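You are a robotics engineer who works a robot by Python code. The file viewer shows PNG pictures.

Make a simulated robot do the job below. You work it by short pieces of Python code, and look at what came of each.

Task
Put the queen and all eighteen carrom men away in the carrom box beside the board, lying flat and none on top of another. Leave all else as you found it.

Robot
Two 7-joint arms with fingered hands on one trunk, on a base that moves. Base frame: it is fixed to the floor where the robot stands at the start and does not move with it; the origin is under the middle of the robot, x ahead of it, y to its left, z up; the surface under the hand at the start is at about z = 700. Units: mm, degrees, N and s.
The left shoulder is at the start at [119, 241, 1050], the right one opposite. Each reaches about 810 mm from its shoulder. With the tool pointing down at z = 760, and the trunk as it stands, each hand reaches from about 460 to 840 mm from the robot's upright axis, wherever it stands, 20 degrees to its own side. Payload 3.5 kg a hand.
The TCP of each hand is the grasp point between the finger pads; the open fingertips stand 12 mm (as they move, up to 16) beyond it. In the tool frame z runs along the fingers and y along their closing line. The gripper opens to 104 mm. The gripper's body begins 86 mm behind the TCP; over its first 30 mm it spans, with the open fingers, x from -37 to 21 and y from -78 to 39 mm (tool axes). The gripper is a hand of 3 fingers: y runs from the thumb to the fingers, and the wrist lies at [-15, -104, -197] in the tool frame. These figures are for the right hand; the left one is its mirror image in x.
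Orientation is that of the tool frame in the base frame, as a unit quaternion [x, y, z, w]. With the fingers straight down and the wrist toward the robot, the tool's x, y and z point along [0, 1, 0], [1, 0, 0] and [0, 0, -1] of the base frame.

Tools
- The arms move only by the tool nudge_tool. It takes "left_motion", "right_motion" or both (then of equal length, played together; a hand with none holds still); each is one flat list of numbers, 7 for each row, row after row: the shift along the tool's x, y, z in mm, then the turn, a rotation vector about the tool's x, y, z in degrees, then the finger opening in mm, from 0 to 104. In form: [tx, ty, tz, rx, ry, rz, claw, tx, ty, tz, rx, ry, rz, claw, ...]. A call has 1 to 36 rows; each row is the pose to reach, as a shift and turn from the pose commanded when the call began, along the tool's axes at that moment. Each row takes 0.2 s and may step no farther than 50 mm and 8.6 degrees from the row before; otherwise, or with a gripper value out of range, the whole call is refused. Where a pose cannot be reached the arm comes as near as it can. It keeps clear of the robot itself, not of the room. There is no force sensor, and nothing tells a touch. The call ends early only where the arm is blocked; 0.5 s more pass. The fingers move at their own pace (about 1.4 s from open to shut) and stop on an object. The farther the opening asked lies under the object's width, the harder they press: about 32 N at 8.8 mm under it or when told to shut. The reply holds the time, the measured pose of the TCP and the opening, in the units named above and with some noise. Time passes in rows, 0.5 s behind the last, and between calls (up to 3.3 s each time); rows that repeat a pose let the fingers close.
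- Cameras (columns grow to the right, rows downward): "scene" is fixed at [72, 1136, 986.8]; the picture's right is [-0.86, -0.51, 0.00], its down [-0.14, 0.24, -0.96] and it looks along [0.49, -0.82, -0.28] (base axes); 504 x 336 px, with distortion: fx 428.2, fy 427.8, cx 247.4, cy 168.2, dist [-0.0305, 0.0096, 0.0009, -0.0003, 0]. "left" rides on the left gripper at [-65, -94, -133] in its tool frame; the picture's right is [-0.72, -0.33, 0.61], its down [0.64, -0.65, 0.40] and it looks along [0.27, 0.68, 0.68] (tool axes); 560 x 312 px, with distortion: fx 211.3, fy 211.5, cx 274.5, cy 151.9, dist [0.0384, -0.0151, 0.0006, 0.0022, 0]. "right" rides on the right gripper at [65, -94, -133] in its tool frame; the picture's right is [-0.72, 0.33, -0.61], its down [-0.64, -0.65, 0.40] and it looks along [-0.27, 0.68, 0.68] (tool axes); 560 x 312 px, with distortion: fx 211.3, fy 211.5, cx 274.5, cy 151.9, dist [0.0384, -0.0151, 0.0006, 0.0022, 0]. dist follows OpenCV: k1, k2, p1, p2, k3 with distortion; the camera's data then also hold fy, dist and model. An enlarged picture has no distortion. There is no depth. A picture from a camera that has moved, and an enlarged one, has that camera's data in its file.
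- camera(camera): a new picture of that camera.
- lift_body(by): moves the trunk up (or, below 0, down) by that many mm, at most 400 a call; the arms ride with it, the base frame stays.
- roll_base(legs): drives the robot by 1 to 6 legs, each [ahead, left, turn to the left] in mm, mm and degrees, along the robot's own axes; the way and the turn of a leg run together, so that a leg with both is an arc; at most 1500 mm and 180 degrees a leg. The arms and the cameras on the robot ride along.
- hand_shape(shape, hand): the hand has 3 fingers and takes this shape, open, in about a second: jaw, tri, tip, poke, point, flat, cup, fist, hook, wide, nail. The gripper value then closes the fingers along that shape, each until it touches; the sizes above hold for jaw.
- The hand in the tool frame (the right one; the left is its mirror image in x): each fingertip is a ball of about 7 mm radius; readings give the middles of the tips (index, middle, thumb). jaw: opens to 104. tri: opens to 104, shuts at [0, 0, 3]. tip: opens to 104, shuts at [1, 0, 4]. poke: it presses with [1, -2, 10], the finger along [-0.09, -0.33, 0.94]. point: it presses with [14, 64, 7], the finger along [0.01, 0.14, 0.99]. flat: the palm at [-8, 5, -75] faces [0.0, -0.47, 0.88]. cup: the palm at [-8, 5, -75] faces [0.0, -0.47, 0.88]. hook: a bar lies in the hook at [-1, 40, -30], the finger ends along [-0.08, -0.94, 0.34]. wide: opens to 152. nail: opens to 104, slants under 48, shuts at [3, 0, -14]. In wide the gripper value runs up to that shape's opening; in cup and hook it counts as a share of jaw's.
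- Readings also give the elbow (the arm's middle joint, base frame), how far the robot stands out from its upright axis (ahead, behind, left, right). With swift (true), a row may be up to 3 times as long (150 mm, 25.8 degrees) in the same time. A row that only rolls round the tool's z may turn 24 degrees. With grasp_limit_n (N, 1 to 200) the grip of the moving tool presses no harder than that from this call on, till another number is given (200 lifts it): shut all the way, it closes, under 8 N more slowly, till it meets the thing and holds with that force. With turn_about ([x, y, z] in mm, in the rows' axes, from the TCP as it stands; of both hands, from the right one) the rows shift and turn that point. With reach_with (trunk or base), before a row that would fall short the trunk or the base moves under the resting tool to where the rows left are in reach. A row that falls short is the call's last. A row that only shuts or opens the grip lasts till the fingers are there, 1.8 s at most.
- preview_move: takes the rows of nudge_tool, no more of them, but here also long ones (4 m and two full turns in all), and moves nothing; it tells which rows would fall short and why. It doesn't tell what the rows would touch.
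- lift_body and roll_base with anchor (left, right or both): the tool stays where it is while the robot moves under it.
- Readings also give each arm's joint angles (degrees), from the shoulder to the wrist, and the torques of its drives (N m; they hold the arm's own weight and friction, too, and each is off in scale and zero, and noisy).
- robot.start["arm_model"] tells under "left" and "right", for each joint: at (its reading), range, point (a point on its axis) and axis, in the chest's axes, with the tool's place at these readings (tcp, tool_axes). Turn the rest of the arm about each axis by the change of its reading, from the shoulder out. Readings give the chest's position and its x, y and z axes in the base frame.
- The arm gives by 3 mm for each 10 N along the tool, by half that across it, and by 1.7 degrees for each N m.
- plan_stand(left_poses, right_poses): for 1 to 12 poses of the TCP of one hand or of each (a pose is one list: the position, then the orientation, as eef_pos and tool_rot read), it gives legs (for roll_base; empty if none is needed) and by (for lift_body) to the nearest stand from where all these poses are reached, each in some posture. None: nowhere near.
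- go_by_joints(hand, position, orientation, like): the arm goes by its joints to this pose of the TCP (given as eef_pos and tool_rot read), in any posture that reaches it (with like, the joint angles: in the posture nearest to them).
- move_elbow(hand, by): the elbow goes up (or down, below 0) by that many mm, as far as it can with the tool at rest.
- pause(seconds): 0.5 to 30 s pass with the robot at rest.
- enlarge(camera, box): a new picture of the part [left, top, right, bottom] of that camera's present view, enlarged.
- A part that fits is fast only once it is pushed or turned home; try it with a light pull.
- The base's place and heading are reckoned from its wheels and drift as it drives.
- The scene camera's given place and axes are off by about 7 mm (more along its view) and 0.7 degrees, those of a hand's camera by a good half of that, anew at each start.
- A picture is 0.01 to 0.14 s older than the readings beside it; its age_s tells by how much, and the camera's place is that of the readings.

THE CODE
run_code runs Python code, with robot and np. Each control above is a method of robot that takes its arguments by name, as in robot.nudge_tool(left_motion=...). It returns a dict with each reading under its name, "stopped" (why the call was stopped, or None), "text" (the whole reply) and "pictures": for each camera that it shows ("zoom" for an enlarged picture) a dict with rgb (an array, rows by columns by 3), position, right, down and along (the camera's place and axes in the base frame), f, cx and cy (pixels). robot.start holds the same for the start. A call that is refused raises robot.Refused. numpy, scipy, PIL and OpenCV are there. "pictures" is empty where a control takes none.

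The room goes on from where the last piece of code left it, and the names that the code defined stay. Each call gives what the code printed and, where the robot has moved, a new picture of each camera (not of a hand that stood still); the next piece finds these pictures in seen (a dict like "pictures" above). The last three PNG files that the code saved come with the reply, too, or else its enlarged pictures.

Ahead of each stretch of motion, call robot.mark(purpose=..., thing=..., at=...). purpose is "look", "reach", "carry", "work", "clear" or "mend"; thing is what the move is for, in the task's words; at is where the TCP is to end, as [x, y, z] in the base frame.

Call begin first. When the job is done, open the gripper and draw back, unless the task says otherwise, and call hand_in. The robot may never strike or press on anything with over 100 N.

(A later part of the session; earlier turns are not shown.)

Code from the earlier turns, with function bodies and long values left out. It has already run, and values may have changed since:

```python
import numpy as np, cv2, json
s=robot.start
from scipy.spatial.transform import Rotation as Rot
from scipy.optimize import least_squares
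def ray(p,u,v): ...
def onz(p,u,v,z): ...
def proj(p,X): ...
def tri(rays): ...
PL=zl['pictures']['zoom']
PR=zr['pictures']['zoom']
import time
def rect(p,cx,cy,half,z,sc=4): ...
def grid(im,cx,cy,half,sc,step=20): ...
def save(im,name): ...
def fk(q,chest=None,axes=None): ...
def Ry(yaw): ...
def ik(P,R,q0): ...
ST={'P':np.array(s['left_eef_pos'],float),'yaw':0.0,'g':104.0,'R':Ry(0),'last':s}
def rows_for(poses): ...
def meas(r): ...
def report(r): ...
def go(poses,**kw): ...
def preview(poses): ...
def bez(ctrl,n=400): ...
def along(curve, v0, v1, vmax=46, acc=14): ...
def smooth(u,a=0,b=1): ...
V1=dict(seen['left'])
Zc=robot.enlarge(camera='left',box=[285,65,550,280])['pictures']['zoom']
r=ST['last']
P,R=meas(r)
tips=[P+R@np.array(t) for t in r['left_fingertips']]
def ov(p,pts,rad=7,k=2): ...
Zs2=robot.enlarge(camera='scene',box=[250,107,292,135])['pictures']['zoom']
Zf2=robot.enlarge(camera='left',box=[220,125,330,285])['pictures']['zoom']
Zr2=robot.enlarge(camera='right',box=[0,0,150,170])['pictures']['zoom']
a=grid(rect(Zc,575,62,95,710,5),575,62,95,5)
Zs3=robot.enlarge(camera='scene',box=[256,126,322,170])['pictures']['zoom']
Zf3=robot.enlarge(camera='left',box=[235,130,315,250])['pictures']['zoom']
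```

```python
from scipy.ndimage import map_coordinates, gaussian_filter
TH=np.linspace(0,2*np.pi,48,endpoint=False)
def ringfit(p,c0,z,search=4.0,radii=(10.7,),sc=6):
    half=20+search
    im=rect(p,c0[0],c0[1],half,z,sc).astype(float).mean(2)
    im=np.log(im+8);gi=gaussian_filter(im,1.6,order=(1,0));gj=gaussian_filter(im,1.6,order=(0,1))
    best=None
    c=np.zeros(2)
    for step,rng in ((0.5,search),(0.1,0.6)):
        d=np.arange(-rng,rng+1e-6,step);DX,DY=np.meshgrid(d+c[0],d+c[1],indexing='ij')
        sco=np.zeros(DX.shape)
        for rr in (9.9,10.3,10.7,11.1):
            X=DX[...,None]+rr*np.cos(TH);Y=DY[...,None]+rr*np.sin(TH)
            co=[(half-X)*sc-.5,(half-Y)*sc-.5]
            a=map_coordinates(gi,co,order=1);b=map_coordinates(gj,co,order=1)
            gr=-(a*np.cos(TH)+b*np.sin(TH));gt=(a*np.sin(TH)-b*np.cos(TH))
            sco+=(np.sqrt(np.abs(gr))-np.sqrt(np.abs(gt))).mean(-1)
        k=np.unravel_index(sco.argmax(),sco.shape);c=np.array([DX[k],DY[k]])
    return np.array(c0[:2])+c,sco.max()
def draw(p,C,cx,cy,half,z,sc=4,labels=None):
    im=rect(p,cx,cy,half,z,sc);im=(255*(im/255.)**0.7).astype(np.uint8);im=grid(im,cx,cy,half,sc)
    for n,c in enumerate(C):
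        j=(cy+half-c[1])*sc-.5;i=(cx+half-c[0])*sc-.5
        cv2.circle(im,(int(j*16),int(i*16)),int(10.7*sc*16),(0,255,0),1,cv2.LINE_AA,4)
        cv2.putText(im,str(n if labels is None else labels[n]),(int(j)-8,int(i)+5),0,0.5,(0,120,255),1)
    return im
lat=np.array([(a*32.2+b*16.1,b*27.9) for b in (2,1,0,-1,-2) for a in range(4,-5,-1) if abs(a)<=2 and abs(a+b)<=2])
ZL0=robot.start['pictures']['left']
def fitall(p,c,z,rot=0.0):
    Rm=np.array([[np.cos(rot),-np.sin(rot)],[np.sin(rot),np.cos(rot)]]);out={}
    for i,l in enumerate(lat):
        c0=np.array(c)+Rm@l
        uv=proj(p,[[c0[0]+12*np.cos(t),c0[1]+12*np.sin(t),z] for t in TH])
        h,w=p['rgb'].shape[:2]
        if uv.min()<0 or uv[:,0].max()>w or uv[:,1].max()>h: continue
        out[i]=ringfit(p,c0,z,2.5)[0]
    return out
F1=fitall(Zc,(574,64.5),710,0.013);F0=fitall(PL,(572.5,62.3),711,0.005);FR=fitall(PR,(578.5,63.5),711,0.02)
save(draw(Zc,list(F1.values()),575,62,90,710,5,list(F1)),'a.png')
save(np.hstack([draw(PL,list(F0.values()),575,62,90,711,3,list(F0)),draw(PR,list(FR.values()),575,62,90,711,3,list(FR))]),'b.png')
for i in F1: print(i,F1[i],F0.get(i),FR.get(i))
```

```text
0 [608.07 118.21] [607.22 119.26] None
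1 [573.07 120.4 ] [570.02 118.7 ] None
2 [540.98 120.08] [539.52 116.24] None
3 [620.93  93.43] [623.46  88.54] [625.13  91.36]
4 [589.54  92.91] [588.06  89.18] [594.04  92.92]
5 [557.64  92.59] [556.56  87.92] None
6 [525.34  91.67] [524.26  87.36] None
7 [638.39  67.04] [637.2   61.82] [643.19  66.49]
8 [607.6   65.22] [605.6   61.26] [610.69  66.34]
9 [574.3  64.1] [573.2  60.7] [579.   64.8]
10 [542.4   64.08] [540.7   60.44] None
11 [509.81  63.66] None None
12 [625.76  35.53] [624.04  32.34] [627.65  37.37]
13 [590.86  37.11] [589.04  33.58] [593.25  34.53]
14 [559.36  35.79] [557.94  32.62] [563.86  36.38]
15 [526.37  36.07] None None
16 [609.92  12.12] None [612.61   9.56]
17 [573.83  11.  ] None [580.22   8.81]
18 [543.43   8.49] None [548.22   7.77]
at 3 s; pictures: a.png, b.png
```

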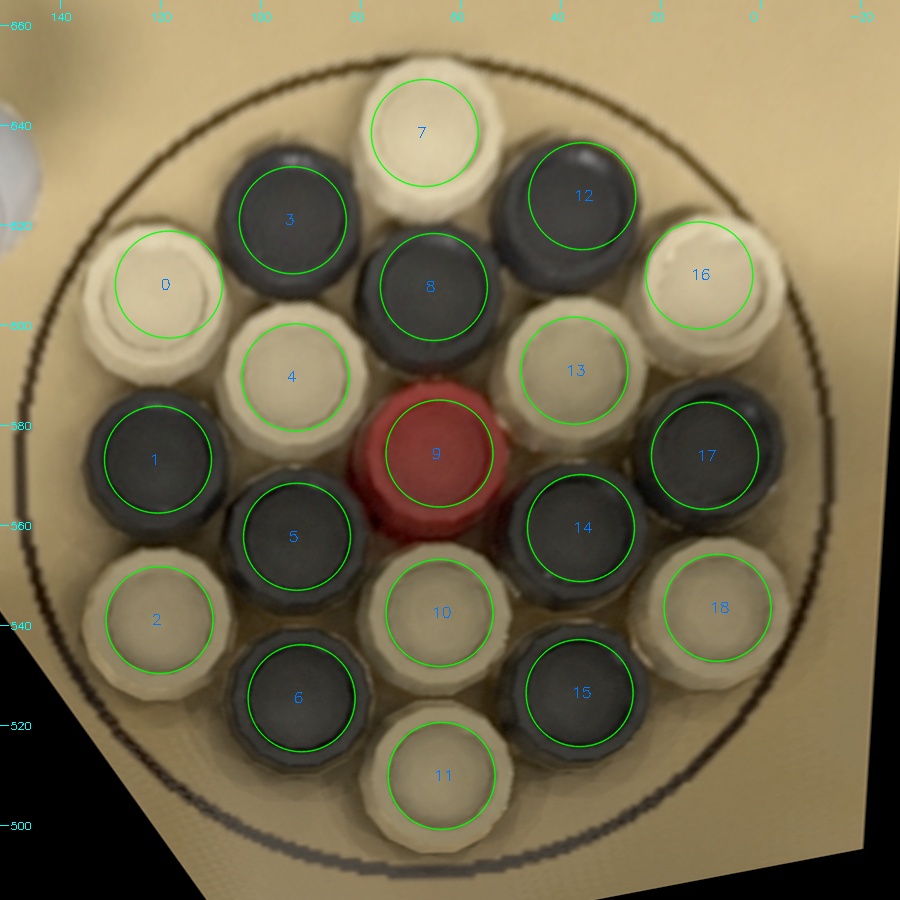

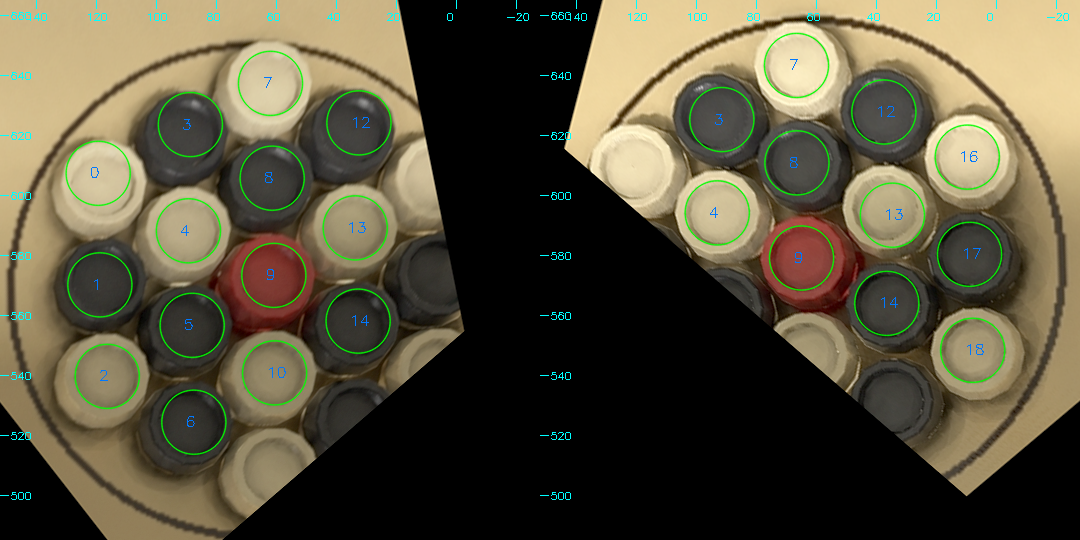

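```python
def scoremap(p,cx,cy,half,z,sc=4):
    im=rect(p,cx,cy,half,z,sc).astype(float)
    valid=cv2.erode((im.sum(2)>0).astype(np.uint8),np.ones((9,9)))
    Jii=0;Jjj=0;Jij=0
    for ch in range(3):
        a=np.log(im[...,ch]+10);gi=gaussian_filter(a,1.3,order=(1,0))*sc;gj=gaussian_filter(a,1.3,order=(0,1))*sc
        Jii=Jii+gi*gi/3;Jjj=Jjj+gj*gj/3;Jij=Jij+gi*gj/3
    den=Jii+Jjj+0.05**2
    A=((Jii-Jjj)/den*valid).astype(np.float32);B=(2*Jij/den*valid).astype(np.float32)
    v=np.array([cx,cy,z])-p['position'];par=v[:2]/v[2]*4.0   # where the waist (4 mm lower) shows in the top plane
    n=int(22*sc);ii,jj=np.mgrid[-n:n+1,-n:n+1]/sc
    KA=np.zeros(ii.shape);KB=np.zeros(ii.shape)
    vd=v[:2]/np.linalg.norm(v[:2])
    for rr,w,sg,off,mode in ((10.5,1.0,0.55,(0,0),0),(14.0,0.7,0.45,(0,0),0),(15.8,0.4,0.5,par,1)):
        X=-ii-off[0];Y=-jj-off[1];rad=np.hypot(X,Y)+1e-9
        k=np.exp(-(rad-rr)**2/2/sg**2)
        if mode==1: k=k*((X*vd[0]+Y*vd[1])/rad<0.3)
        k*=w/k.sum();KA+=k*(X*X-Y*Y)/rad**2;KB+=k*2*X*Y/rad**2
    return cv2.filter2D(A,-1,KA.astype(np.float32))+cv2.filter2D(B,-1,KB.astype(np.float32))
def ringfit(p,c0,z,search=4.0,sc=5):
    half=24+search;M=scoremap(p,c0[0],c0[1],half,z,sc);n=M.shape[0]
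    ii,jj=np.mgrid[0:n,0:n];DX=half-(ii+.5)/sc;DY=half-(jj+.5)/sc
    M2=np.where(np.hypot(DX,DY)<=search,M,-9);k=np.unravel_index(M2.argmax(),M.shape)
    return np.array(c0[:2])+[DX[k],DY[k]],float(M[k])
F1=fitall(Zc,(574,64.5),710,0.013);F0=fitall(PL,(572.5,61),711,0.005);FR=fitall(PR,(578.5,64),711,0.02)
for F in (F1,F0,FR):
    idx=list(F);A=lat[idx];B=np.array([F[i] for i in idx])
    M,_=cv2.estimateAffinePartial2D(A,B,method=cv2.LMEDS)
    print(M[:,2],np.hypot(*M[0,:2])*32.2,np.degrees(np.arctan2(M[1,0],M[0,0])),np.linalg.norm(A@M[:,:2].T+M[:,2]-B,axis=1))
# observations as pixels
obs=[]
for cam,p,F,z,st in (('L',Zc,F1,710,ST['last']),('L',PL,F0,711,s),('R',PR,FR,711,s)):
    for i,c in F.items(): obs.append((cam,p,st,('man',i),proj(p,[*c,z])[0],0.4*p['f']/np.linalg.norm(np.r_[c,z]-p['position'])))
h=lambda u,v:np.array([(u+.5)/2-.5,(v+.5)/2-.5])
for i,(u,v) in {0:(202,330),1:(363,355),2:(527,380),6:(675,358),11:(815,339),15:(790,297),18:(768,257),17:(611,237),16:(459,214),12:(325,231),7:(184,248),3:(194,287),4:(352,311),9:(493,294),5:(512,334),10:(652,315),14:(632,274),13:(478,254),8:(340,269)}.items():
    obs.append(('S',Zs3,None,('man',i),h(u,v),1.2))
obs+= [('L',Zf3,ST['last'],('pt',tips[0]),h(484,164),1.5),('L',Zf3,ST['last'],('pt',tips[2]),h(606,477),2),
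       ('S',Zs2,None,('pt',tips[0]),h(286,444),2.5),('S',Zs2,None,('pt',tips[2]),h(518,528),4)]
def fixcam(p,x):
    q=dict(p);B=np.array([p['right'],p['down'],p['along']]).T
    q['position']=np.array(p['position'])+B@x[:3]
    B2=B@Rot.from_rotvec(np.radians(x[3:6])).as_matrix()
    q['right'],q['down'],q['along']=B2.T
    return q
def unpack(x): return {'L':x[0:6],'R':x[6:12],'S':x[12:18]},x[18:23]
def resid(x):
    C,(mx,my,mz,rot,k)=unpack(x);Rm=Rot.from_euler('z',rot,degrees=True).as_matrix()[:2,:2];out=[]
    for cam,p,st,(kind,i),uv,sg in obs:
        X=np.r_[np.array([mx,my])+k*Rm@lat[i],mz] if kind=='man' else i
        out+=list((proj(fixcam(p,C[cam]),X)[0]-uv)/sg)
    return np.r_[out,x[0:3]/3,x[3:6]/.35,x[6:9]/3,x[9:12]/.35,x[12:15]/6,x[15:18]/.6]
x0=np.r_[np.zeros(18),575,63,710,0.5,1]
sol=least_squares(resid,x0,loss='soft_l1');C,m=unpack(sol.x);print(C,m,m[4]*32.2)
cov=np.linalg.inv(sol.jac.T@sol.jac);print(np.sqrt(np.diag(cov)));print(sol.fun[-26:])
```

```text
[574.66  64.54] 32.46667531058367 1.0574437651460658 [0.23 0.9  0.15 0.91 0.17 0.18 0.41 0.28 0.5  0.62 0.14 0.14 0.39 0.46 0.34 0.14 0.24 0.29 0.61]
[573.05  60.97] 32.30736383682054 0.9275226501224979 [0.44 0.37 0.22 0.61 0.33 0.5  2.89 0.37 0.37 0.18 0.31 0.18 0.46 0.21]
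[578.99  64.72] 32.31310606065269 1.654753463686601 [0.7  0.37 0.14 0.19 0.15 0.77 0.26 0.16 0.1  0.44 0.1 ]
{'L': array([-2.09, -0.94,  4.18, -0.57, -0.33, -0.5 ]), 'R': array([-0.39, -0.93,  1.34,  0.01, -0.1 , -0.17]), 'S': array([ 2.92, -6.62,  0.53, -0.28, -0.32, -1.13])} [579.75  65.65 709.22   1.77   1.  ] 32.33053608613046
[0.56 0.61 0.87 0.17 0.13 0.09 1.33 1.44 1.44 0.21 0.25 0.23 4.13 3.53 4.01 0.17 0.19 0.17 0.69 0.38 0.7  0.14 0.  ]
[ 0.53  0.49 -0.14  0.07 -2.91 -0.08  1.79 -0.87 -0.7  -0.31  1.39 -1.62 -0.93 -1.42 -0.13 -0.31  0.45  0.03 -0.27 -0.47  0.49 -1.1   0.09 -0.47 -0.54 -1.88]
at 3 s; pictures: none, as the robot has not moved
```

```python
for k in range(4):
    r=robot.camera(camera='left');p=r['pictures']['left']
    print(r.get('time'),r.get('left_eef_pos'),r.get('left_tool_rot'),r.get('left_fingertips'),p['position'],p['along'])
print(r['text']);print(Zc['position'],Zf3['position'],V1['position'])
```

```text
None None None None [501.6 121.7 885.3] [ 0.72 -0.11 -0.68]
None None None None [501.6 121.7 885.3] [ 0.72 -0.11 -0.68]
None None None None [501.6 121.7 885.3] [ 0.72 -0.11 -0.68]
None None None None [501.6 121.7 885.3] [ 0.72 -0.11 -0.68]
taken
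[501.6 121.7 885.3] [501.6 121.7 885.3] [501.6 121.7 885.3]
at 3 s; pictures: none, as the robot has not moved
```

```python
CAL=C['L'].copy();ZT=m[2]
Rm=Rot.from_euler('z',m[3],degrees=True).as_matrix()[:2,:2]
MEN=np.array([m[:2]+m[4]*Rm@l for l in lat]);print(MEN[0])
ST['P']=ST['P']+[1.0,-0.2,0]
OFF=np.array([-1.5,-0.6,0])
def tcp_for(c,yaw,z,out=0.0): 
    return np.r_[c[:2],z]-Ry(yaw)@OFF+Ry(yaw)@np.array([out,0,0])
T=tcp_for(MEN[0],-28,697.5,12);print(T)
robot.mark(purpose='reach',thing='carrom man',at=[float(x) for x in tcp_for(MEN[0],-28,695)])
pts,u=along(bez([ST['P'],T+[0,0,20],T]),4,1.5,acc=9)
poses=[(p,-30+2*uu,44) for p,uu in zip(pts,u)];print(pts)
r=go(poses)
Zs4=robot.enlarge(camera='scene',box=[250,132,298,164])['pictures']['zoom']
Zf4=robot.enlarge(camera='left',box=[220,125,360,250])['pictures']['zoom']
save(cv2.resize(Zs4['rgb'],None,fx=2,fy=2,interpolation=cv2.INTER_CUBIC),'a.png')
save(cv2.resize(Zf4['rgb'],None,fx=2,fy=2,interpolation=cv2.INTER_CUBIC),'b.png')
print(r['left_joint torques'])
```

```text
[610.33 122.65]
[617.2  134.29 697.5 ]
[[615.43 131.47 745.13]
 [616.18 132.67 731.42]
 [616.91 133.83 713.82]
 [617.17 134.24 702.24]
 [617.2  134.29 697.5 ]]
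t 4.7 stop None cmd [617.2  134.29 697.5 ] -28.0 meas [618.2 134.1 697.6] roterr [-0.12  0.2  -0.25] open 43.9 tips [[-1.9, 29.3, -14.7], [8.8, -4.9, -47.0], [-1.6, -29.7, -14.6]] q [52.2, 24.1, -38.1, 92.0, 35.0, -70.1, 9.2] elb [304.9, 344.5, 837.7]
[13.15, 1.6, 5.86, 3.52, -0.26, 0.57, 0.11]
at 5 s; pictures: scene, left, a.png, b.png
```

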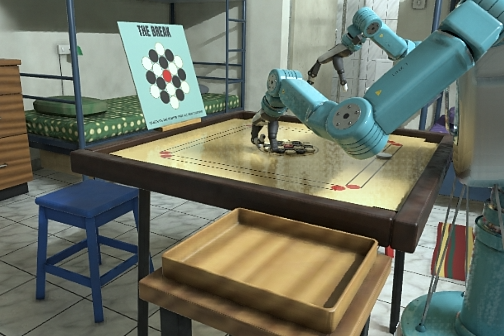

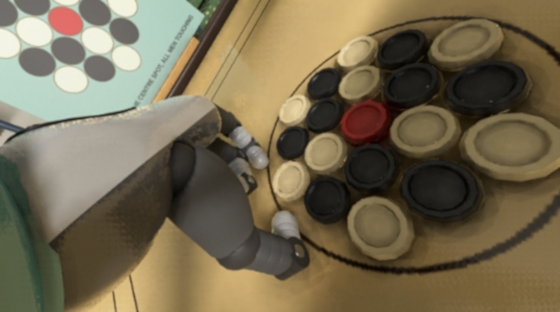

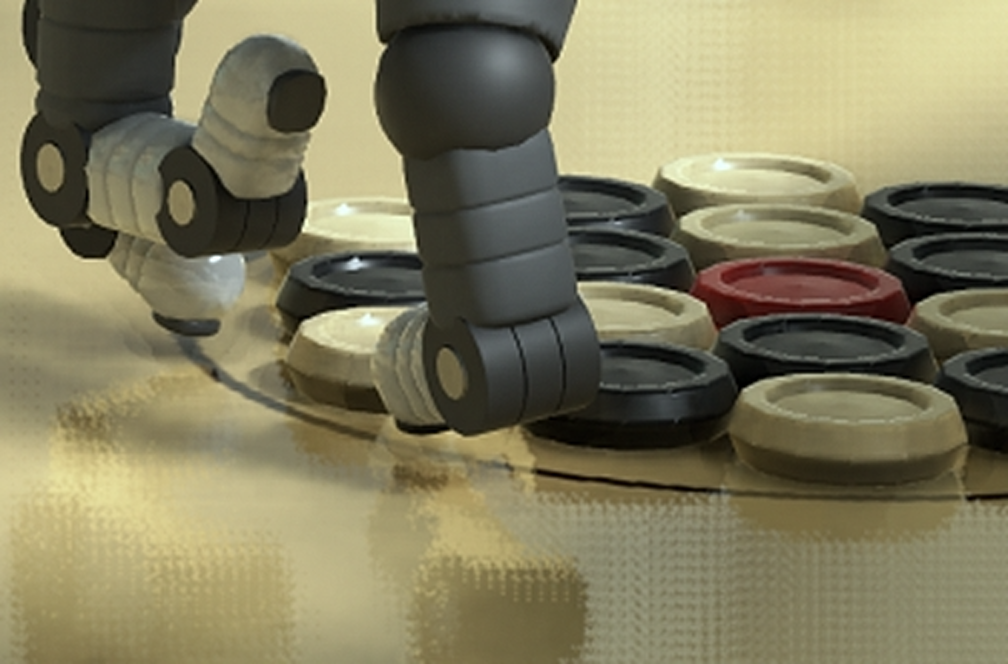

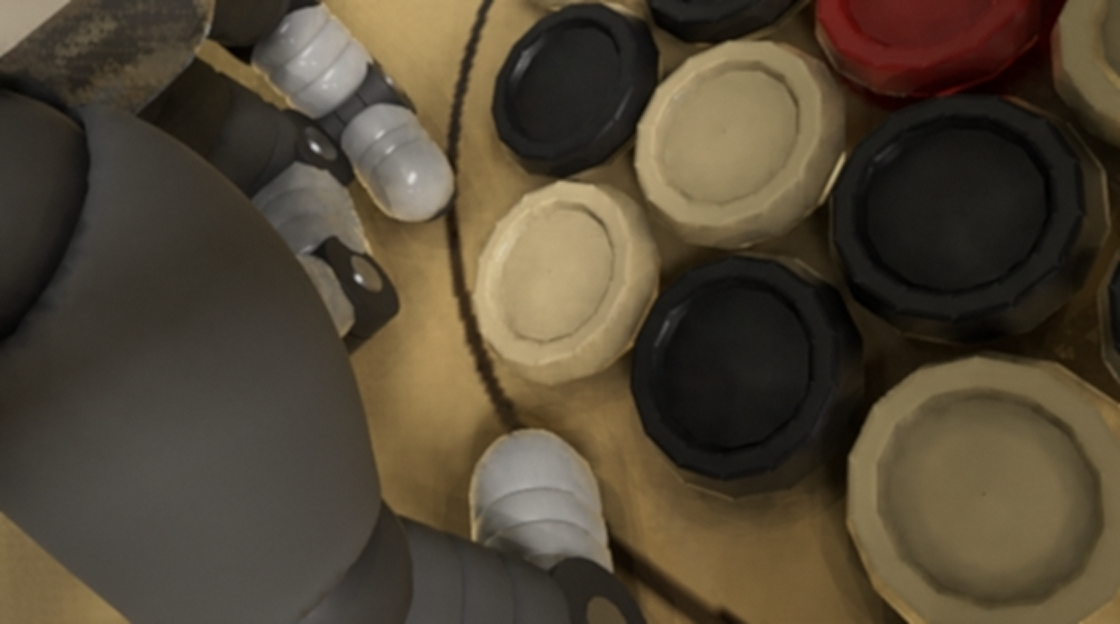

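```python
r=ST['last'];P,R=meas(r);tips2=[P+R@np.array(t) for t in r['left_fingertips']]
Zc4=robot.enlarge(camera='left',box=[268,20,540,270])['pictures']['zoom']
pc=fixcam(Zc4,CAL)
F2={}
for i,c in enumerate(MEN):
    if i in (11,): continue
    cc,sc_=ringfit(pc,c,ZT,3);F2[i]=cc;print(i,cc-c,round(sc_,2),end=' | ')
    obs.append(('L',Zc4,r,('man',i),proj(pc,[*cc,ZT])[0],0.4*pc['f']/np.linalg.norm(np.r_[cc,ZT]-pc['position'])))
obs+= [('L',Zf4,r,('pt',tips2[0]),h(412,178),1.5),('L',Zf4,r,('pt',tips2[2]),h(532,487),2),('S',Zs4,None,('pt',tips2[0]),h(198,272),2.5)]
sol=least_squares(resid,sol.x,loss='soft_l1');C,m=unpack(sol.x);print();print(C,m,m[4]*32.2)
cov=np.linalg.inv(sol.jac.T@sol.jac);print(np.sqrt(np.diag(cov)));print(sol.fun[-24:]);print(tips2)
save(ov(fixcam(Zs4,C['S']),tips2),'a.png');save(ov(fixcam(Zf4,C['L']),tips2),'b.png')
```

```text
0 [1.5 0.5] 1.18 | 1 [0.5 1.3] 1.22 | 2 [1.3 0.5] 1.55 | 3 [2.3 0.7] 1.16 | 4 [1.3 0.5] 1.42 | 5 [1.1 0.1] 1.25 | 6 [1.5 0.3] 1.44 | 7 [1.5 0.3] 1.06 | 8 [2.1 0.3] 1.08 | 9 [1.3 0.9] 1.32 | 10 [1.3 0.7] 1.51 | 12 [2.3 0.3] 1.12 | 13 [1.3 0.7] 1.36 | 14 [ 1.5 -0.1] 1.17 | 15 [0.9 0.3] 1.12 | 16 [1.3 0.7] 1.07 | 17 [1.5 0.3] 1.28 | 18 [1.3 0.9] 1.39 | 
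{'L': array([ 0.67, -0.31,  2.4 , -0.1 , -0.92, -0.14]), 'R': array([-0.95, -0.35, -0.08, -0.25, -0.03,  0.07]), 'S': array([-1.81, -6.68,  1.41, -0.26, -0.06, -1.04])} [578.79  65.45 709.68   1.38   1.  ] 32.31375967065331
[0.52 0.45 0.63 0.11 0.08 0.08 1.35 1.45 1.33 0.21 0.24 0.21 3.68 3.54 3.57 0.17 0.18 0.17 0.53 0.41 0.54 0.11 0.  ]
[ 2.87 -1.93  2.68 -1.15 -0.34 -0.32  0.22 -0.1   0.8  -0.29 -2.64 -0.41 -0.32 -0.12 -0.03 -0.73 -0.07  0.2  -0.3  -1.11  0.24 -0.43 -0.09 -1.73]
[array([643.16, 118.59, 712.25]), array([618.21, 144.27, 744.58]), array([591.33, 146.78, 712.27])]
at 5 s; pictures: a.png, b.png
```

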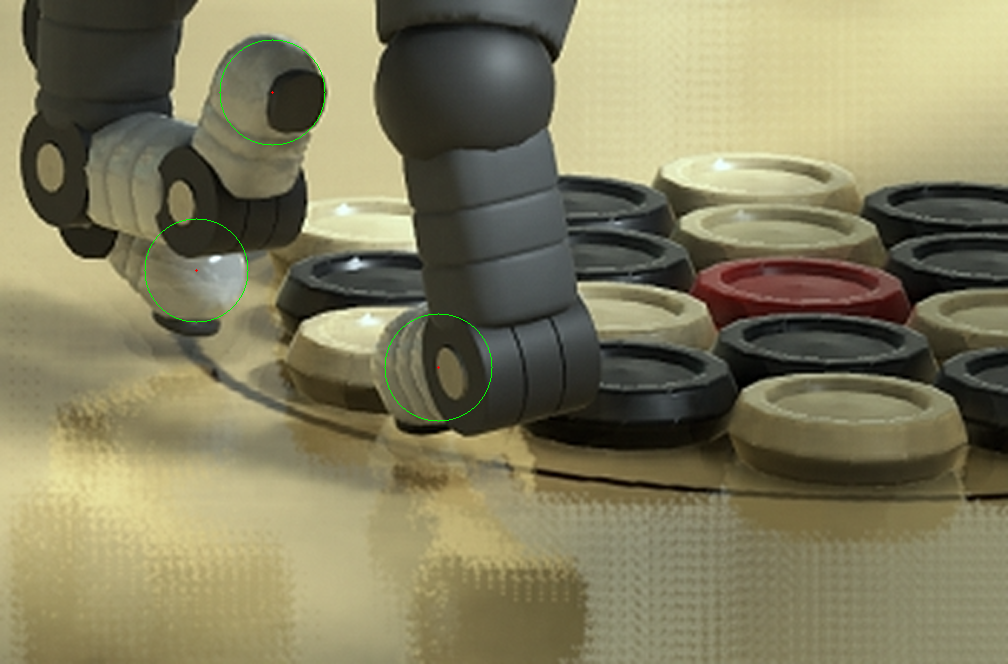

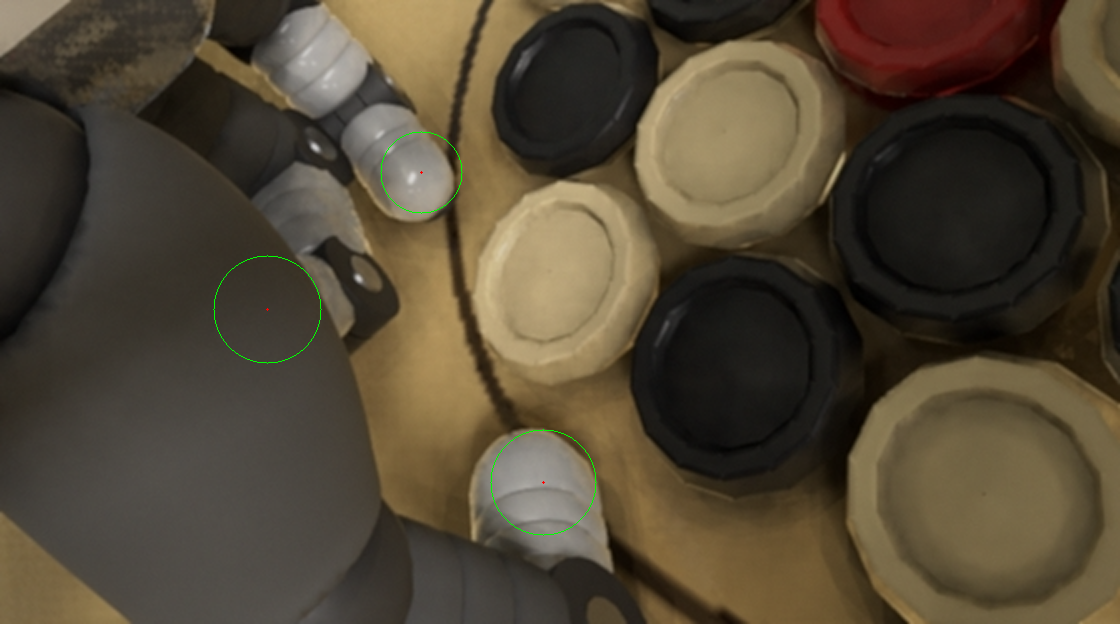

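```python
def resid2(x):
    C,(mx,my,mz,rot,k)=unpack(x);Rm=Rot.from_euler('z',rot,degrees=True).as_matrix()[:2,:2];out=[]
    for cam,p,st,(kind,i),uv,sg in obs:
        X=np.r_[np.array([mx,my])+k*Rm@lat[i],mz] if kind=='man' else i
        q=fixcam(p,C[cam])
        if cam=='L' and kind=='man':
            v=0 if p is PL else (1 if p is Zc else 2);q=fixcam(q,x[23+6*v:29+6*v])
        out+=list((proj(q,X)[0]-uv)/sg)
    return np.r_[out,x[0:3]/3,x[3:6]/.35,x[6:9]/3,x[9:12]/.35,x[12:15]/6,x[15:18]/.6,x[23:]/np.tile([.6,.6,.6,.15,.15,.15],3)]
sol2=least_squares(resid2,np.r_[sol.x,np.zeros(18)],loss='soft_l1');C,m=unpack(sol2.x);print(C,m,sol2.x[23:])
CAL=C['L'].copy();ZT=m[2]
Rm=Rot.from_euler('z',m[3],degrees=True).as_matrix()[:2,:2]
MEN=np.array([m[:2]+m[4]*Rm@l for l in lat])
c,_=ringfit(fixcam(Zf4,CAL),MEN[0],ZT,4);P,R=meas(ST['last'])
rel=R.T@(np.r_[c,ZT]-P);print(MEN[0],c,'man in tool',rel)
```

```text
{'L': array([-1.91, -1.03,  3.55, -0.39, -0.1 , -0.35]), 'R': array([-0.13, -0.25,  0.44, -0.13, -0.04, -0.04]), 'S': array([ 0.38, -6.51,  0.74, -0.26, -0.17, -1.08])} [579.29  65.07 709.47   1.56   1.  ] [-0.35  0.02  0.12 -0.08 -0.19 -0.06 -0.44 -0.07  0.27  0.02 -0.03  0.03  0.5  -0.08 -0.23  0.02  0.12 -0.02]
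[610.12 122.01] [610.62 122.51] man in tool [-13.84  -1.22 -11.82]
at 5 s; pictures: none, as the robot has not moved
```

```python
T=ST['P']+ST['R']@np.array([-12.1,-1.0,0]);T[2]=695.0
P0=ST['P'].copy()
poses=[(np.r_[(P0+(T-P0)*a)[:2],z],-28,44) for a,z in ((.25,696),(.55,695.4),(.85,695.2),(1,695))]+[(T,-28,0)]
r=go(poses,grasp_limit_n=5)
print(r['left_joint torques'])
def up(p,name,k=2): save(cv2.resize(p['rgb'],None,fx=k,fy=k,interpolation=cv2.INTER_CUBIC),name)
def zoom(cam,box): return robot.enlarge(camera=cam,box=box)['pictures']['zoom']
Zs5=zoom('scene',[250,132,298,164]);Zf5=zoom('left',[220,125,360,250]);up(Zs5,'a.png');up(Zf5,'b.png')
```

```text
t 7.0 stop None cmd [610.64 124.07 695.  ] -28.0 meas [609.7 125.6 695.9] roterr [-0.22  0.14 -0.15] open 25.5 tips [[-3.5, 12.6, -12.3], [8.8, -4.9, -47.0], [-1.2, -28.8, -15.3]] q [51.3, 23.5, -38.7, 93.8, 33.5, -70.8, 10.9] elb [303.7, 343.6, 831.9]
[13.33, 0.85, 5.65, 3.29, -0.18, 0.56, 0.05]
at 7 s; pictures: scene, left, a.png, b.png
```

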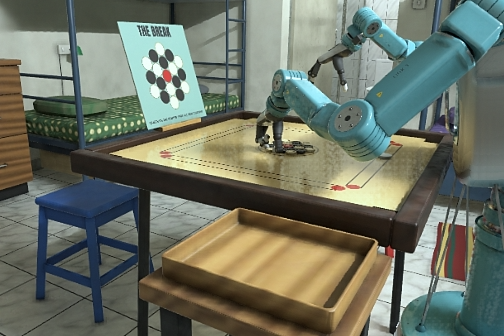

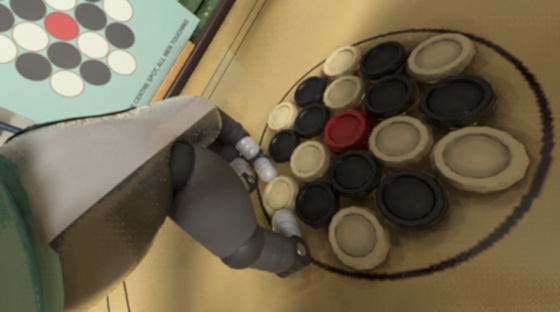

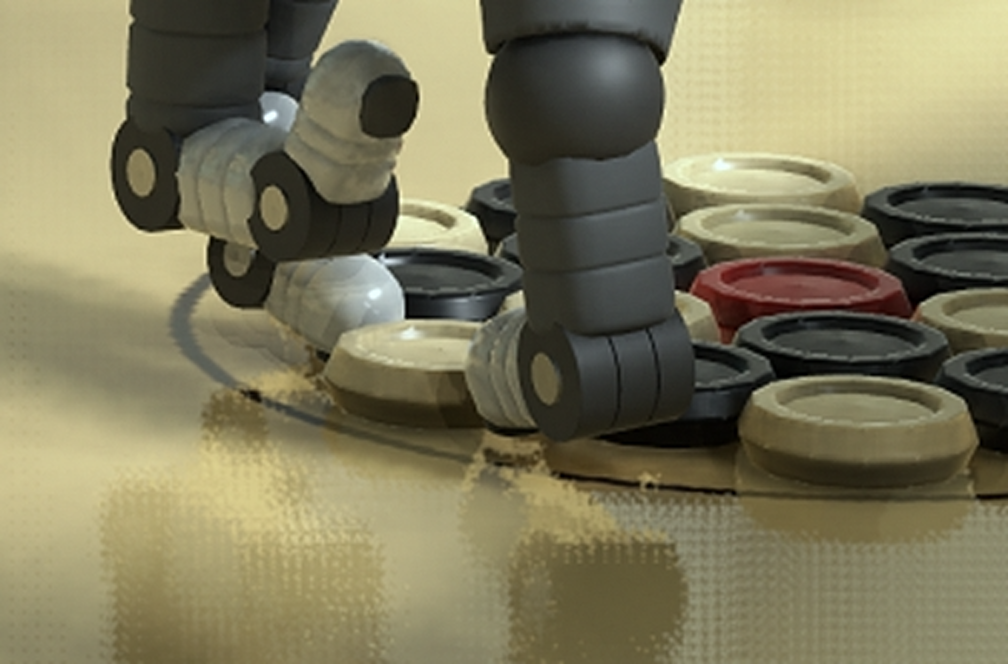

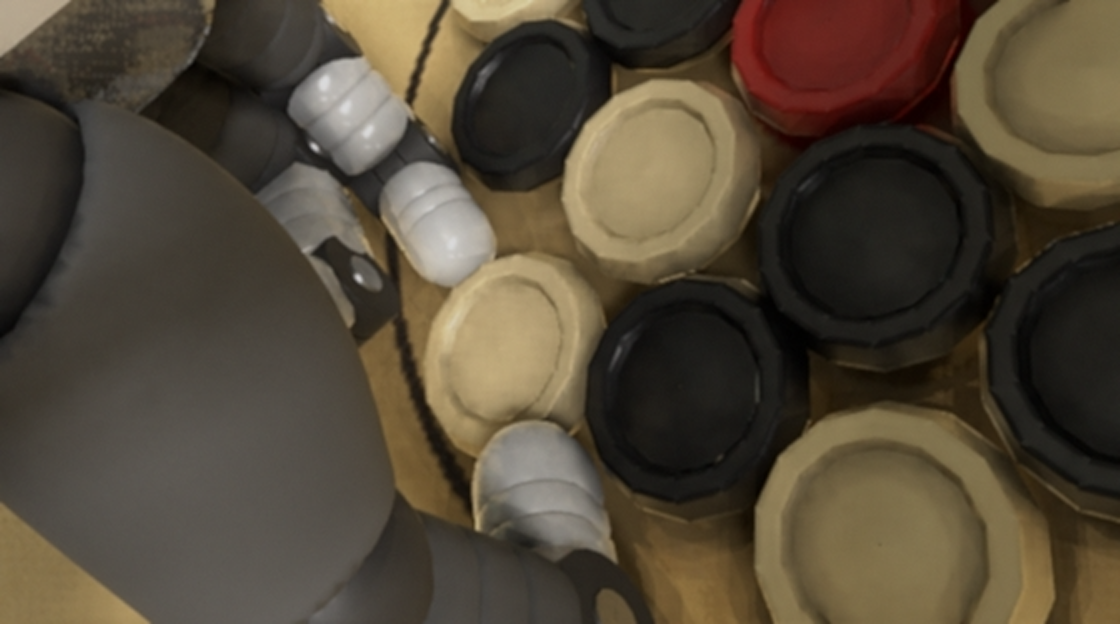

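```python
P,R=meas(ST['last']);pc=fixcam(Zf5,CAL)
c,sc_=ringfit(pc,(P+R@np.array([1,-8,0]))[:2],ZT,5);print('man in tool',R.T@(np.r_[c,ZT]-P),sc_)
robot.mark(purpose='carry',thing='carrom man',at=[330,640,700])
P0=ST['P'].copy()
r=go([(P0+[0,0,dz],-28,0) for dz in (5,13,22,34)])
Zs6=zoom('scene',[250,120,298,152]);Zf6=zoom('left',[220,125,360,250]);up(Zs6,'a.png');up(Zf6,'b.png')
```

```text
man in tool [ -3.91  -7.11 -13.55] 0.9158107042312622
t 8.2 stop None cmd [610.64 124.07 729.  ] -28.0 meas [610.4 124.  729.8] roterr [-0.22  0.14 -0.15] open 23.5 tips [[-2.7, 15.2, -13.3], [9.3, -3.4, -57.3], [-1.9, -26.6, -14.3]] q [54.1, 23.7, -37.7, 96.8, 35.0, -75.9, 12.0] elb [311.4, 343.9, 844.0]
at 8 s; pictures: scene, left, a.png, b.png
```

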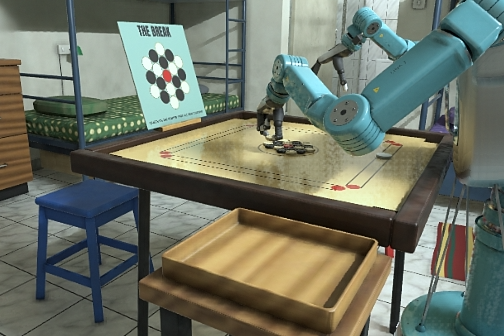

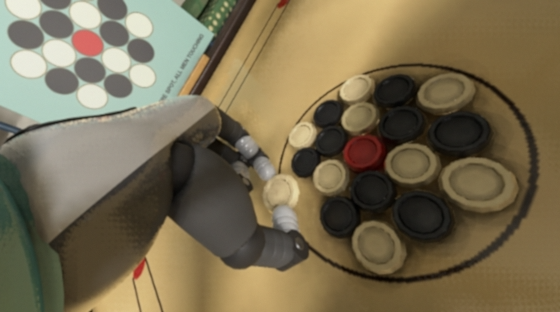

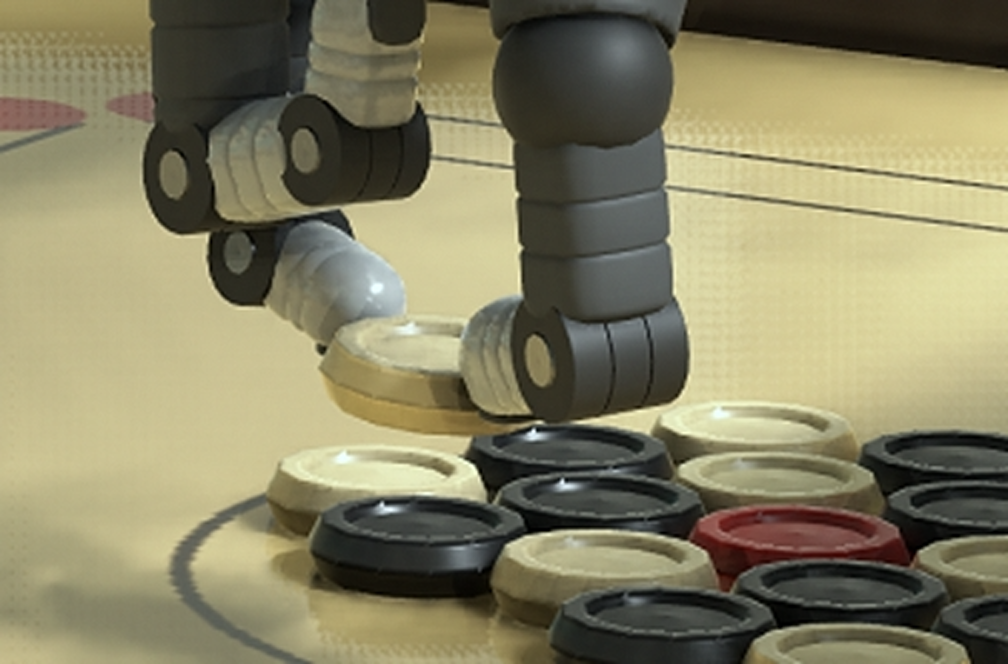

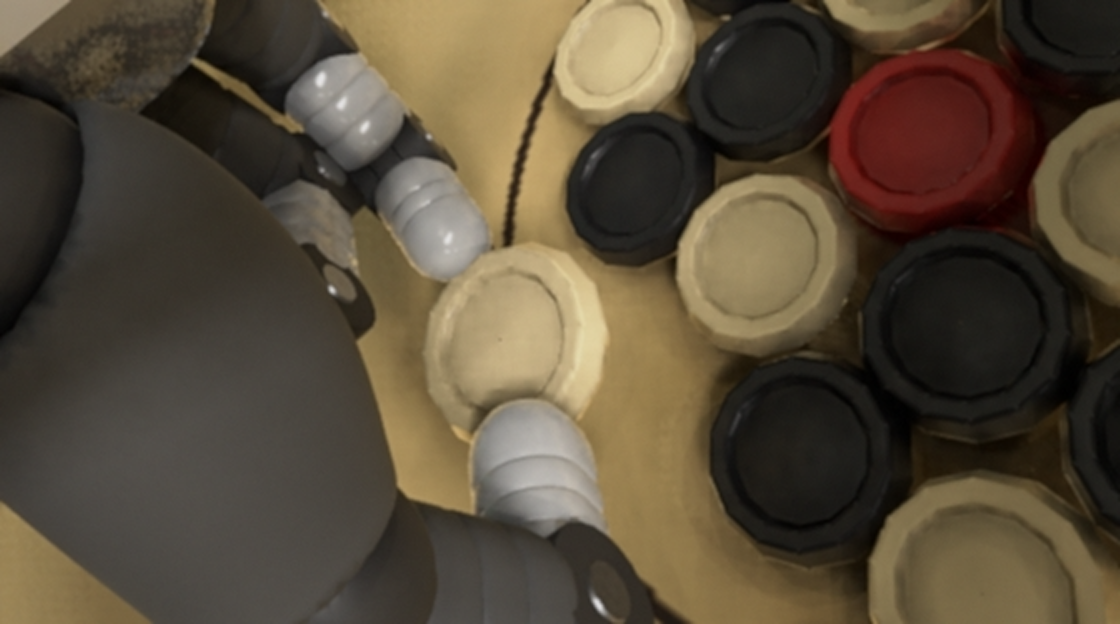

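```python
Zc6=zoom('left',[270,50,550,290]);ST6=ST['last']
T=np.array([370,630,762.]);P0=ST['P'].copy()
pts,u=along(bez([P0,P0+[-10,30,45],[470,420,785],T+[20,-50,12],T]),6,3)
poses=[(p,-28+48*smooth((i+1)/len(pts)),0) for i,p in enumerate(pts)]
print(len(pts),pts[:,2]);pv=preview(poses)
if 'every row is in reach' in pv['text']:
    r=go(poses)
```

```text
16 [736.74 746.35 755.23 762.12 766.93 770.36 772.76 774.3  775.06 775.08 774.33 772.73 770.05 766.78 763.74 762.  ]
every row is in reach
left fingertips at the last pose, as now bent (base frame): [[385.0, 632.0, 775.0], [364.0, 637.0, 818.0], [346.0, 619.0, 776.0]]
t 11.8 stop None cmd [370. 630. 762.] 20.0 meas [369.5 632.1 763.7] roterr [-0.12  0.23  0.2 ] open 23.5 tips [[-3.7, 14.3, -12.8], [8.8, -2.8, -56.6], [-1.9, -26.6, -14.3]] q [-19.3, 48.6, 55.4, 102.4, 61.0, -69.9, -2.7] elb [27.0, 482.2, 893.3]
at 12 s; pictures: scene, left, 040_zoom.png
```

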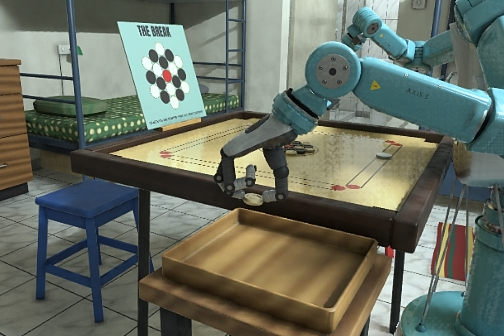

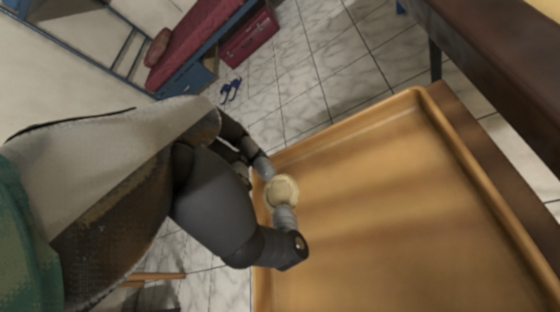

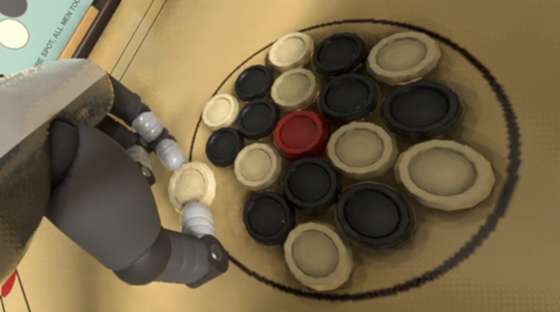

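```python
B_full=dict(seen['left'])
Bl=zoom('left',[370,65,470,150]);Bs=zoom('scene',[215,180,290,235]);Bs2=zoom('scene',[150,200,390,336])
up(Bl,'a.png');up(Bs,'b.png');up(Bs2,'c.png')
```

```text
at 12 s; pictures: a.png, b.png, c.png
```

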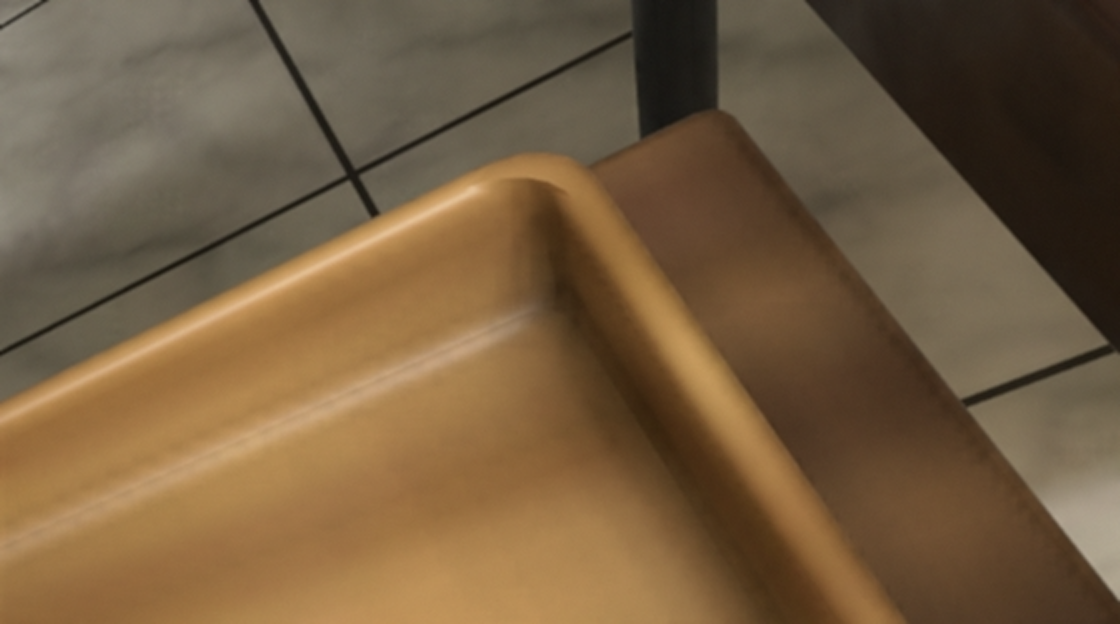

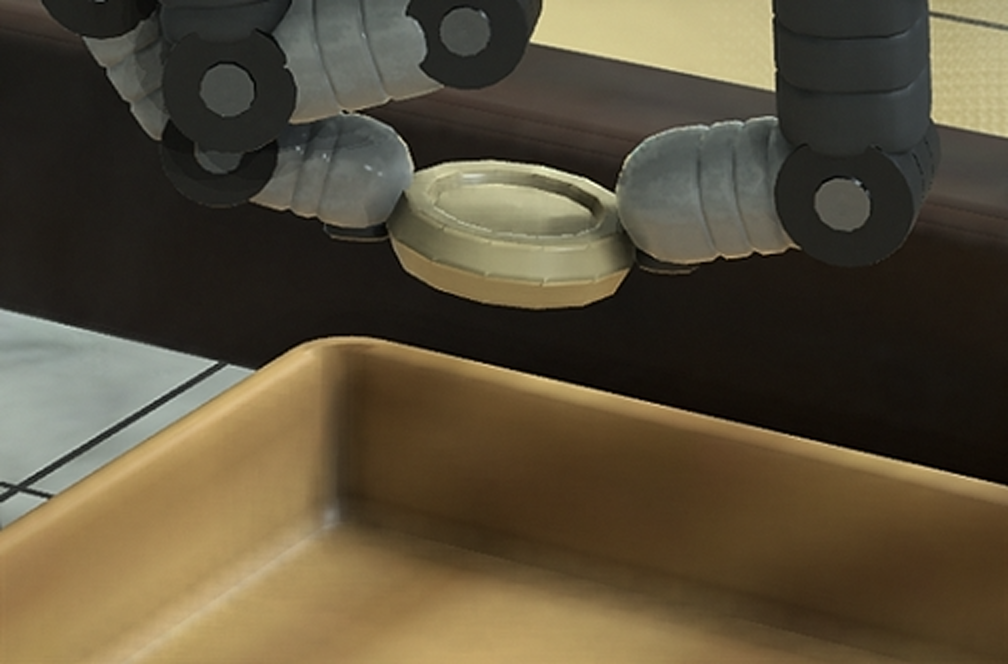

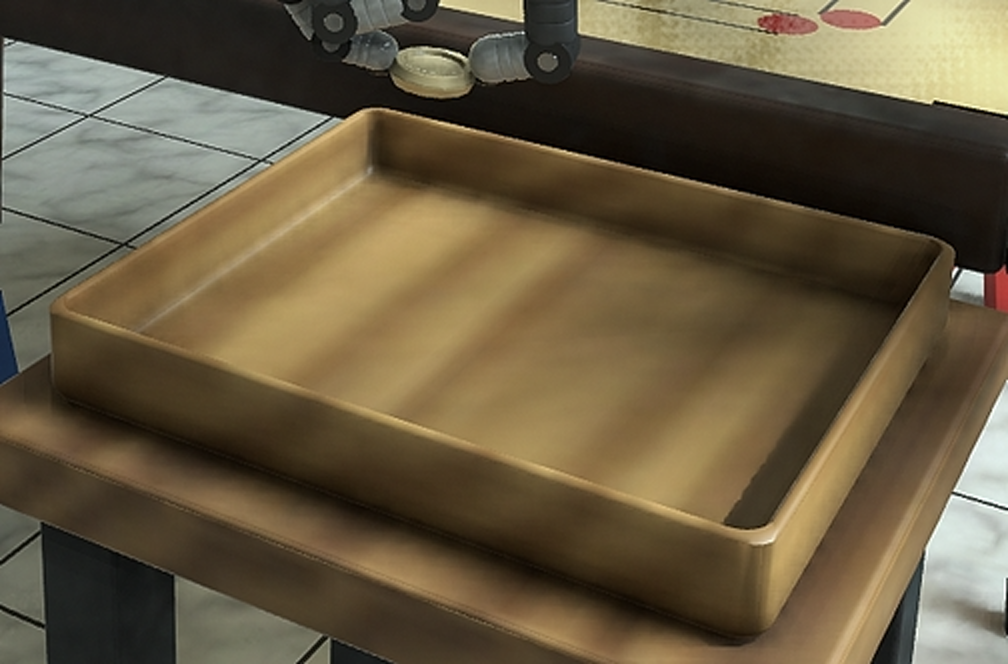

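```python
r=ST['last'];P,R=meas(r);tips3=[P+R@np.array(t) for t in r['left_fingertips']]
obs+=[('S',Bs,None,('pt',tips3[0]),h(360,170),2.5),('S',Bs,None,('pt',tips3[2]),h(678,190),2.5)]
sol2=least_squares(resid2,sol2.x,loss='soft_l1');C,m=unpack(sol2.x);print(C,m)
CAL=C['L'].copy();CS=C['S'].copy();ZT=m[2]
bl=fixcam(Bl,CAL);bs=fixcam(Bs,CS);bs2=fixcam(Bs2,CS)
print(proj(bs,tips3)*2+.5)
print('rim outer corner',tri([ray(bl,*h(550,155)),ray(bs,*h(335,338))]))
print('rim inner corner',tri([ray(bl,*h(535,180)),ray(bs,*h(335,350))]))
print('floor corner',tri([ray(bl,*h(552,305)),ray(bs,*h(340,515))]))
X,_=tri([ray(bl,*h(550,155)),ray(bs,*h(335,338))]);zr=X[2]
print([onz(bs2,*h(u,v),zr) for u,v in [(45,307),(372,104),(962,245),(760,546)]])
print('inner',[onz(bs2,*h(u,v),zr) for u,v in [(66,305),(374,111),(945,244),(752,532)]])
X,_=tri([ray(bl,*h(552,305)),ray(bs,*h(340,515))]);zf=X[2]
print('floor',[onz(bs2,*h(u,v),zf) for u,v in [(140,332),(373,168),(897,306),(725,520)]])
print('outer bottom',tri([ray(bs2,*h(755,640)),(onz(bs2,*h(760,543),zr),np.array([0,0,1.]))]))
a=grid(rect(fixcam(B_full,CAL),330,630,160,zr,2),330,630,160,2);b=grid(rect(bs2,330,630,160,zr,2),330,630,160,2)
save(np.hstack([a,b]),'a.png')
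```

```text
{'L': array([-1.93, -1.03,  3.47, -0.39, -0.1 , -0.35]), 'R': array([ 0.03, -0.12,  0.33, -0.13, -0.04, -0.03]), 'S': array([ 0.17, -6.69, -0.63, -0.27, -0.17, -1.08])} [579.28  65.   709.41   1.55   1.01]
[[ 353.22  170.11]
 [ 477.65 -136.19]
 [ 684.01  189.83]]
rim outer corner (array([464.14, 510.26, 695.16]), [0.3, 0.3])
rim inner corner (array([462.25, 512.95, 694.38]), [0.1, 0.1])
floor corner (array([459.98, 515.15, 668.6 ]), [0.5, 0.5])
[array([460.47, 725.14, 695.16]), array([466.51, 505.78, 695.16]), array([206.38, 502.58, 695.16]), array([204.41, 720.78, 695.16])]
inner [array([455.42, 720.16, 695.16]), array([461.36, 512.27, 695.16]), array([212.02, 505.27, 695.16]), array([208.58, 715.89, 695.16])]
floor [array([453.36, 684.07, 668.6 ]), array([460.59, 513.75, 668.6 ]), array([225.51, 512.61, 668.6 ]), array([229.9 , 677.25, 668.6 ])]
outer bottom (array([204.46, 719.35, 663.74]), [0.4, 0.4])
at 12 s; pictures: a.png
```

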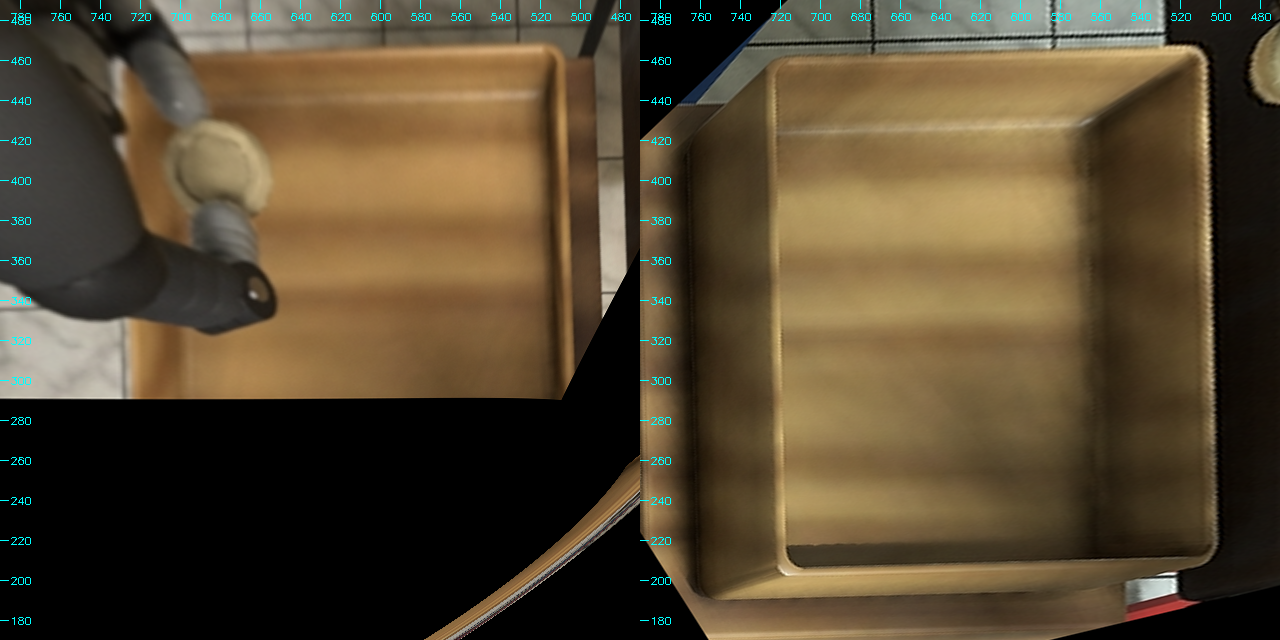

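```python
from scipy.optimize import minimize
BC=np.array([335.,614.]);BH=np.array([126.,104.]);BROT=1.1
def segd(p,a,b):
    ab=b-a;t=np.clip(((p-a)*ab).sum(-1)/(ab*ab).sum(-1),0,1);return np.linalg.norm(p-a-t[...,None]*ab,axis=-1)
def clear(X,Y):
    # X (n,2) in box axes, Y yaw (deg), in order of placing
    n=len(X);a=np.radians(Y);ty=np.stack([np.cos(a),np.sin(a)],1);tx=np.stack([-np.sin(a),np.cos(a)],1)
    I,J=np.tril_indices(n,-1)
    mm=np.linalg.norm(X[I]-X[J],axis=1)-32
    fm=segd(X[J],X[I]-49*ty[I],X[I]+47*ty[I])-14.5-8
    w=[BH-np.abs(X)-16]
    for x,y,rad in ((0,-50,9.5),(0,62,8),(12,52,10)):
        w.append(BH-np.abs(X+x*tx+y*ty)-rad-2)
    return mm,fm,np.concatenate(w).ravel()
rng=np.random.default_rng(0);res=[]
t0=time.time()
for ylo,yhi in ((-10,30),(-25,60),(-15,90)):
    best=None
    for trial in range(14):
        X=rng.uniform(-1,1,(19,2))*(BH-[45,20]);X=X[np.argsort(-X[:,0])];Y=rng.uniform(ylo,yhi,19)
        def pen(v,m_):
            c=np.concatenate(clear(v[:38].reshape(19,2),v[38:]));return np.minimum(c-m_,0)
        rr=least_squares(pen,np.r_[X.ravel(),Y],args=(7,),bounds=(np.r_[np.full(38,-200),np.full(19,ylo)],np.r_[np.full(38,200),np.full(19,yhi)]),max_nfev=40)
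        mn=np.concatenate(clear(rr.x[:38].reshape(19,2),rr.x[38:])).min()
        if best is None or mn>best[0]: best=(mn,rr.x)
    res.append(best);print(ylo,yhi,best[0],time.time()-t0)
def plot_layout(X,Y):
    im=np.full((520,440,3),255,np.uint8);f=lambda p:(int(220-2*p[1]),int(260-2*p[0]))
    cv2.rectangle(im,f(BH),f(-BH),(0,0,0),1)
    for i,(x,y) in enumerate(zip(X,Y)):
        t=np.array([np.cos(np.radians(y)),np.sin(np.radians(y))])
        cv2.line(im,f(x-57*t),f(x+54*t),(200,200,255),1);cv2.circle(im,f(x),32,(150,0,0),1);cv2.putText(im,f'{i}:{int(y)}',(f(x)[0]-22,f(x)[1]+4),0,0.45,(0,0,0),1)
    return im
save(np.hstack([plot_layout(b[1][:38].reshape(19,2),b[1][38:]) for b in res]),'a.png')
```

```text
-10 30 -2.0551956028391913 12.064315795898438
-25 60 0.0005335909177688336 24.928053617477417
-15 90 4.3599357968624375 37.36105465888977
at 12 s; pictures: a.png
```

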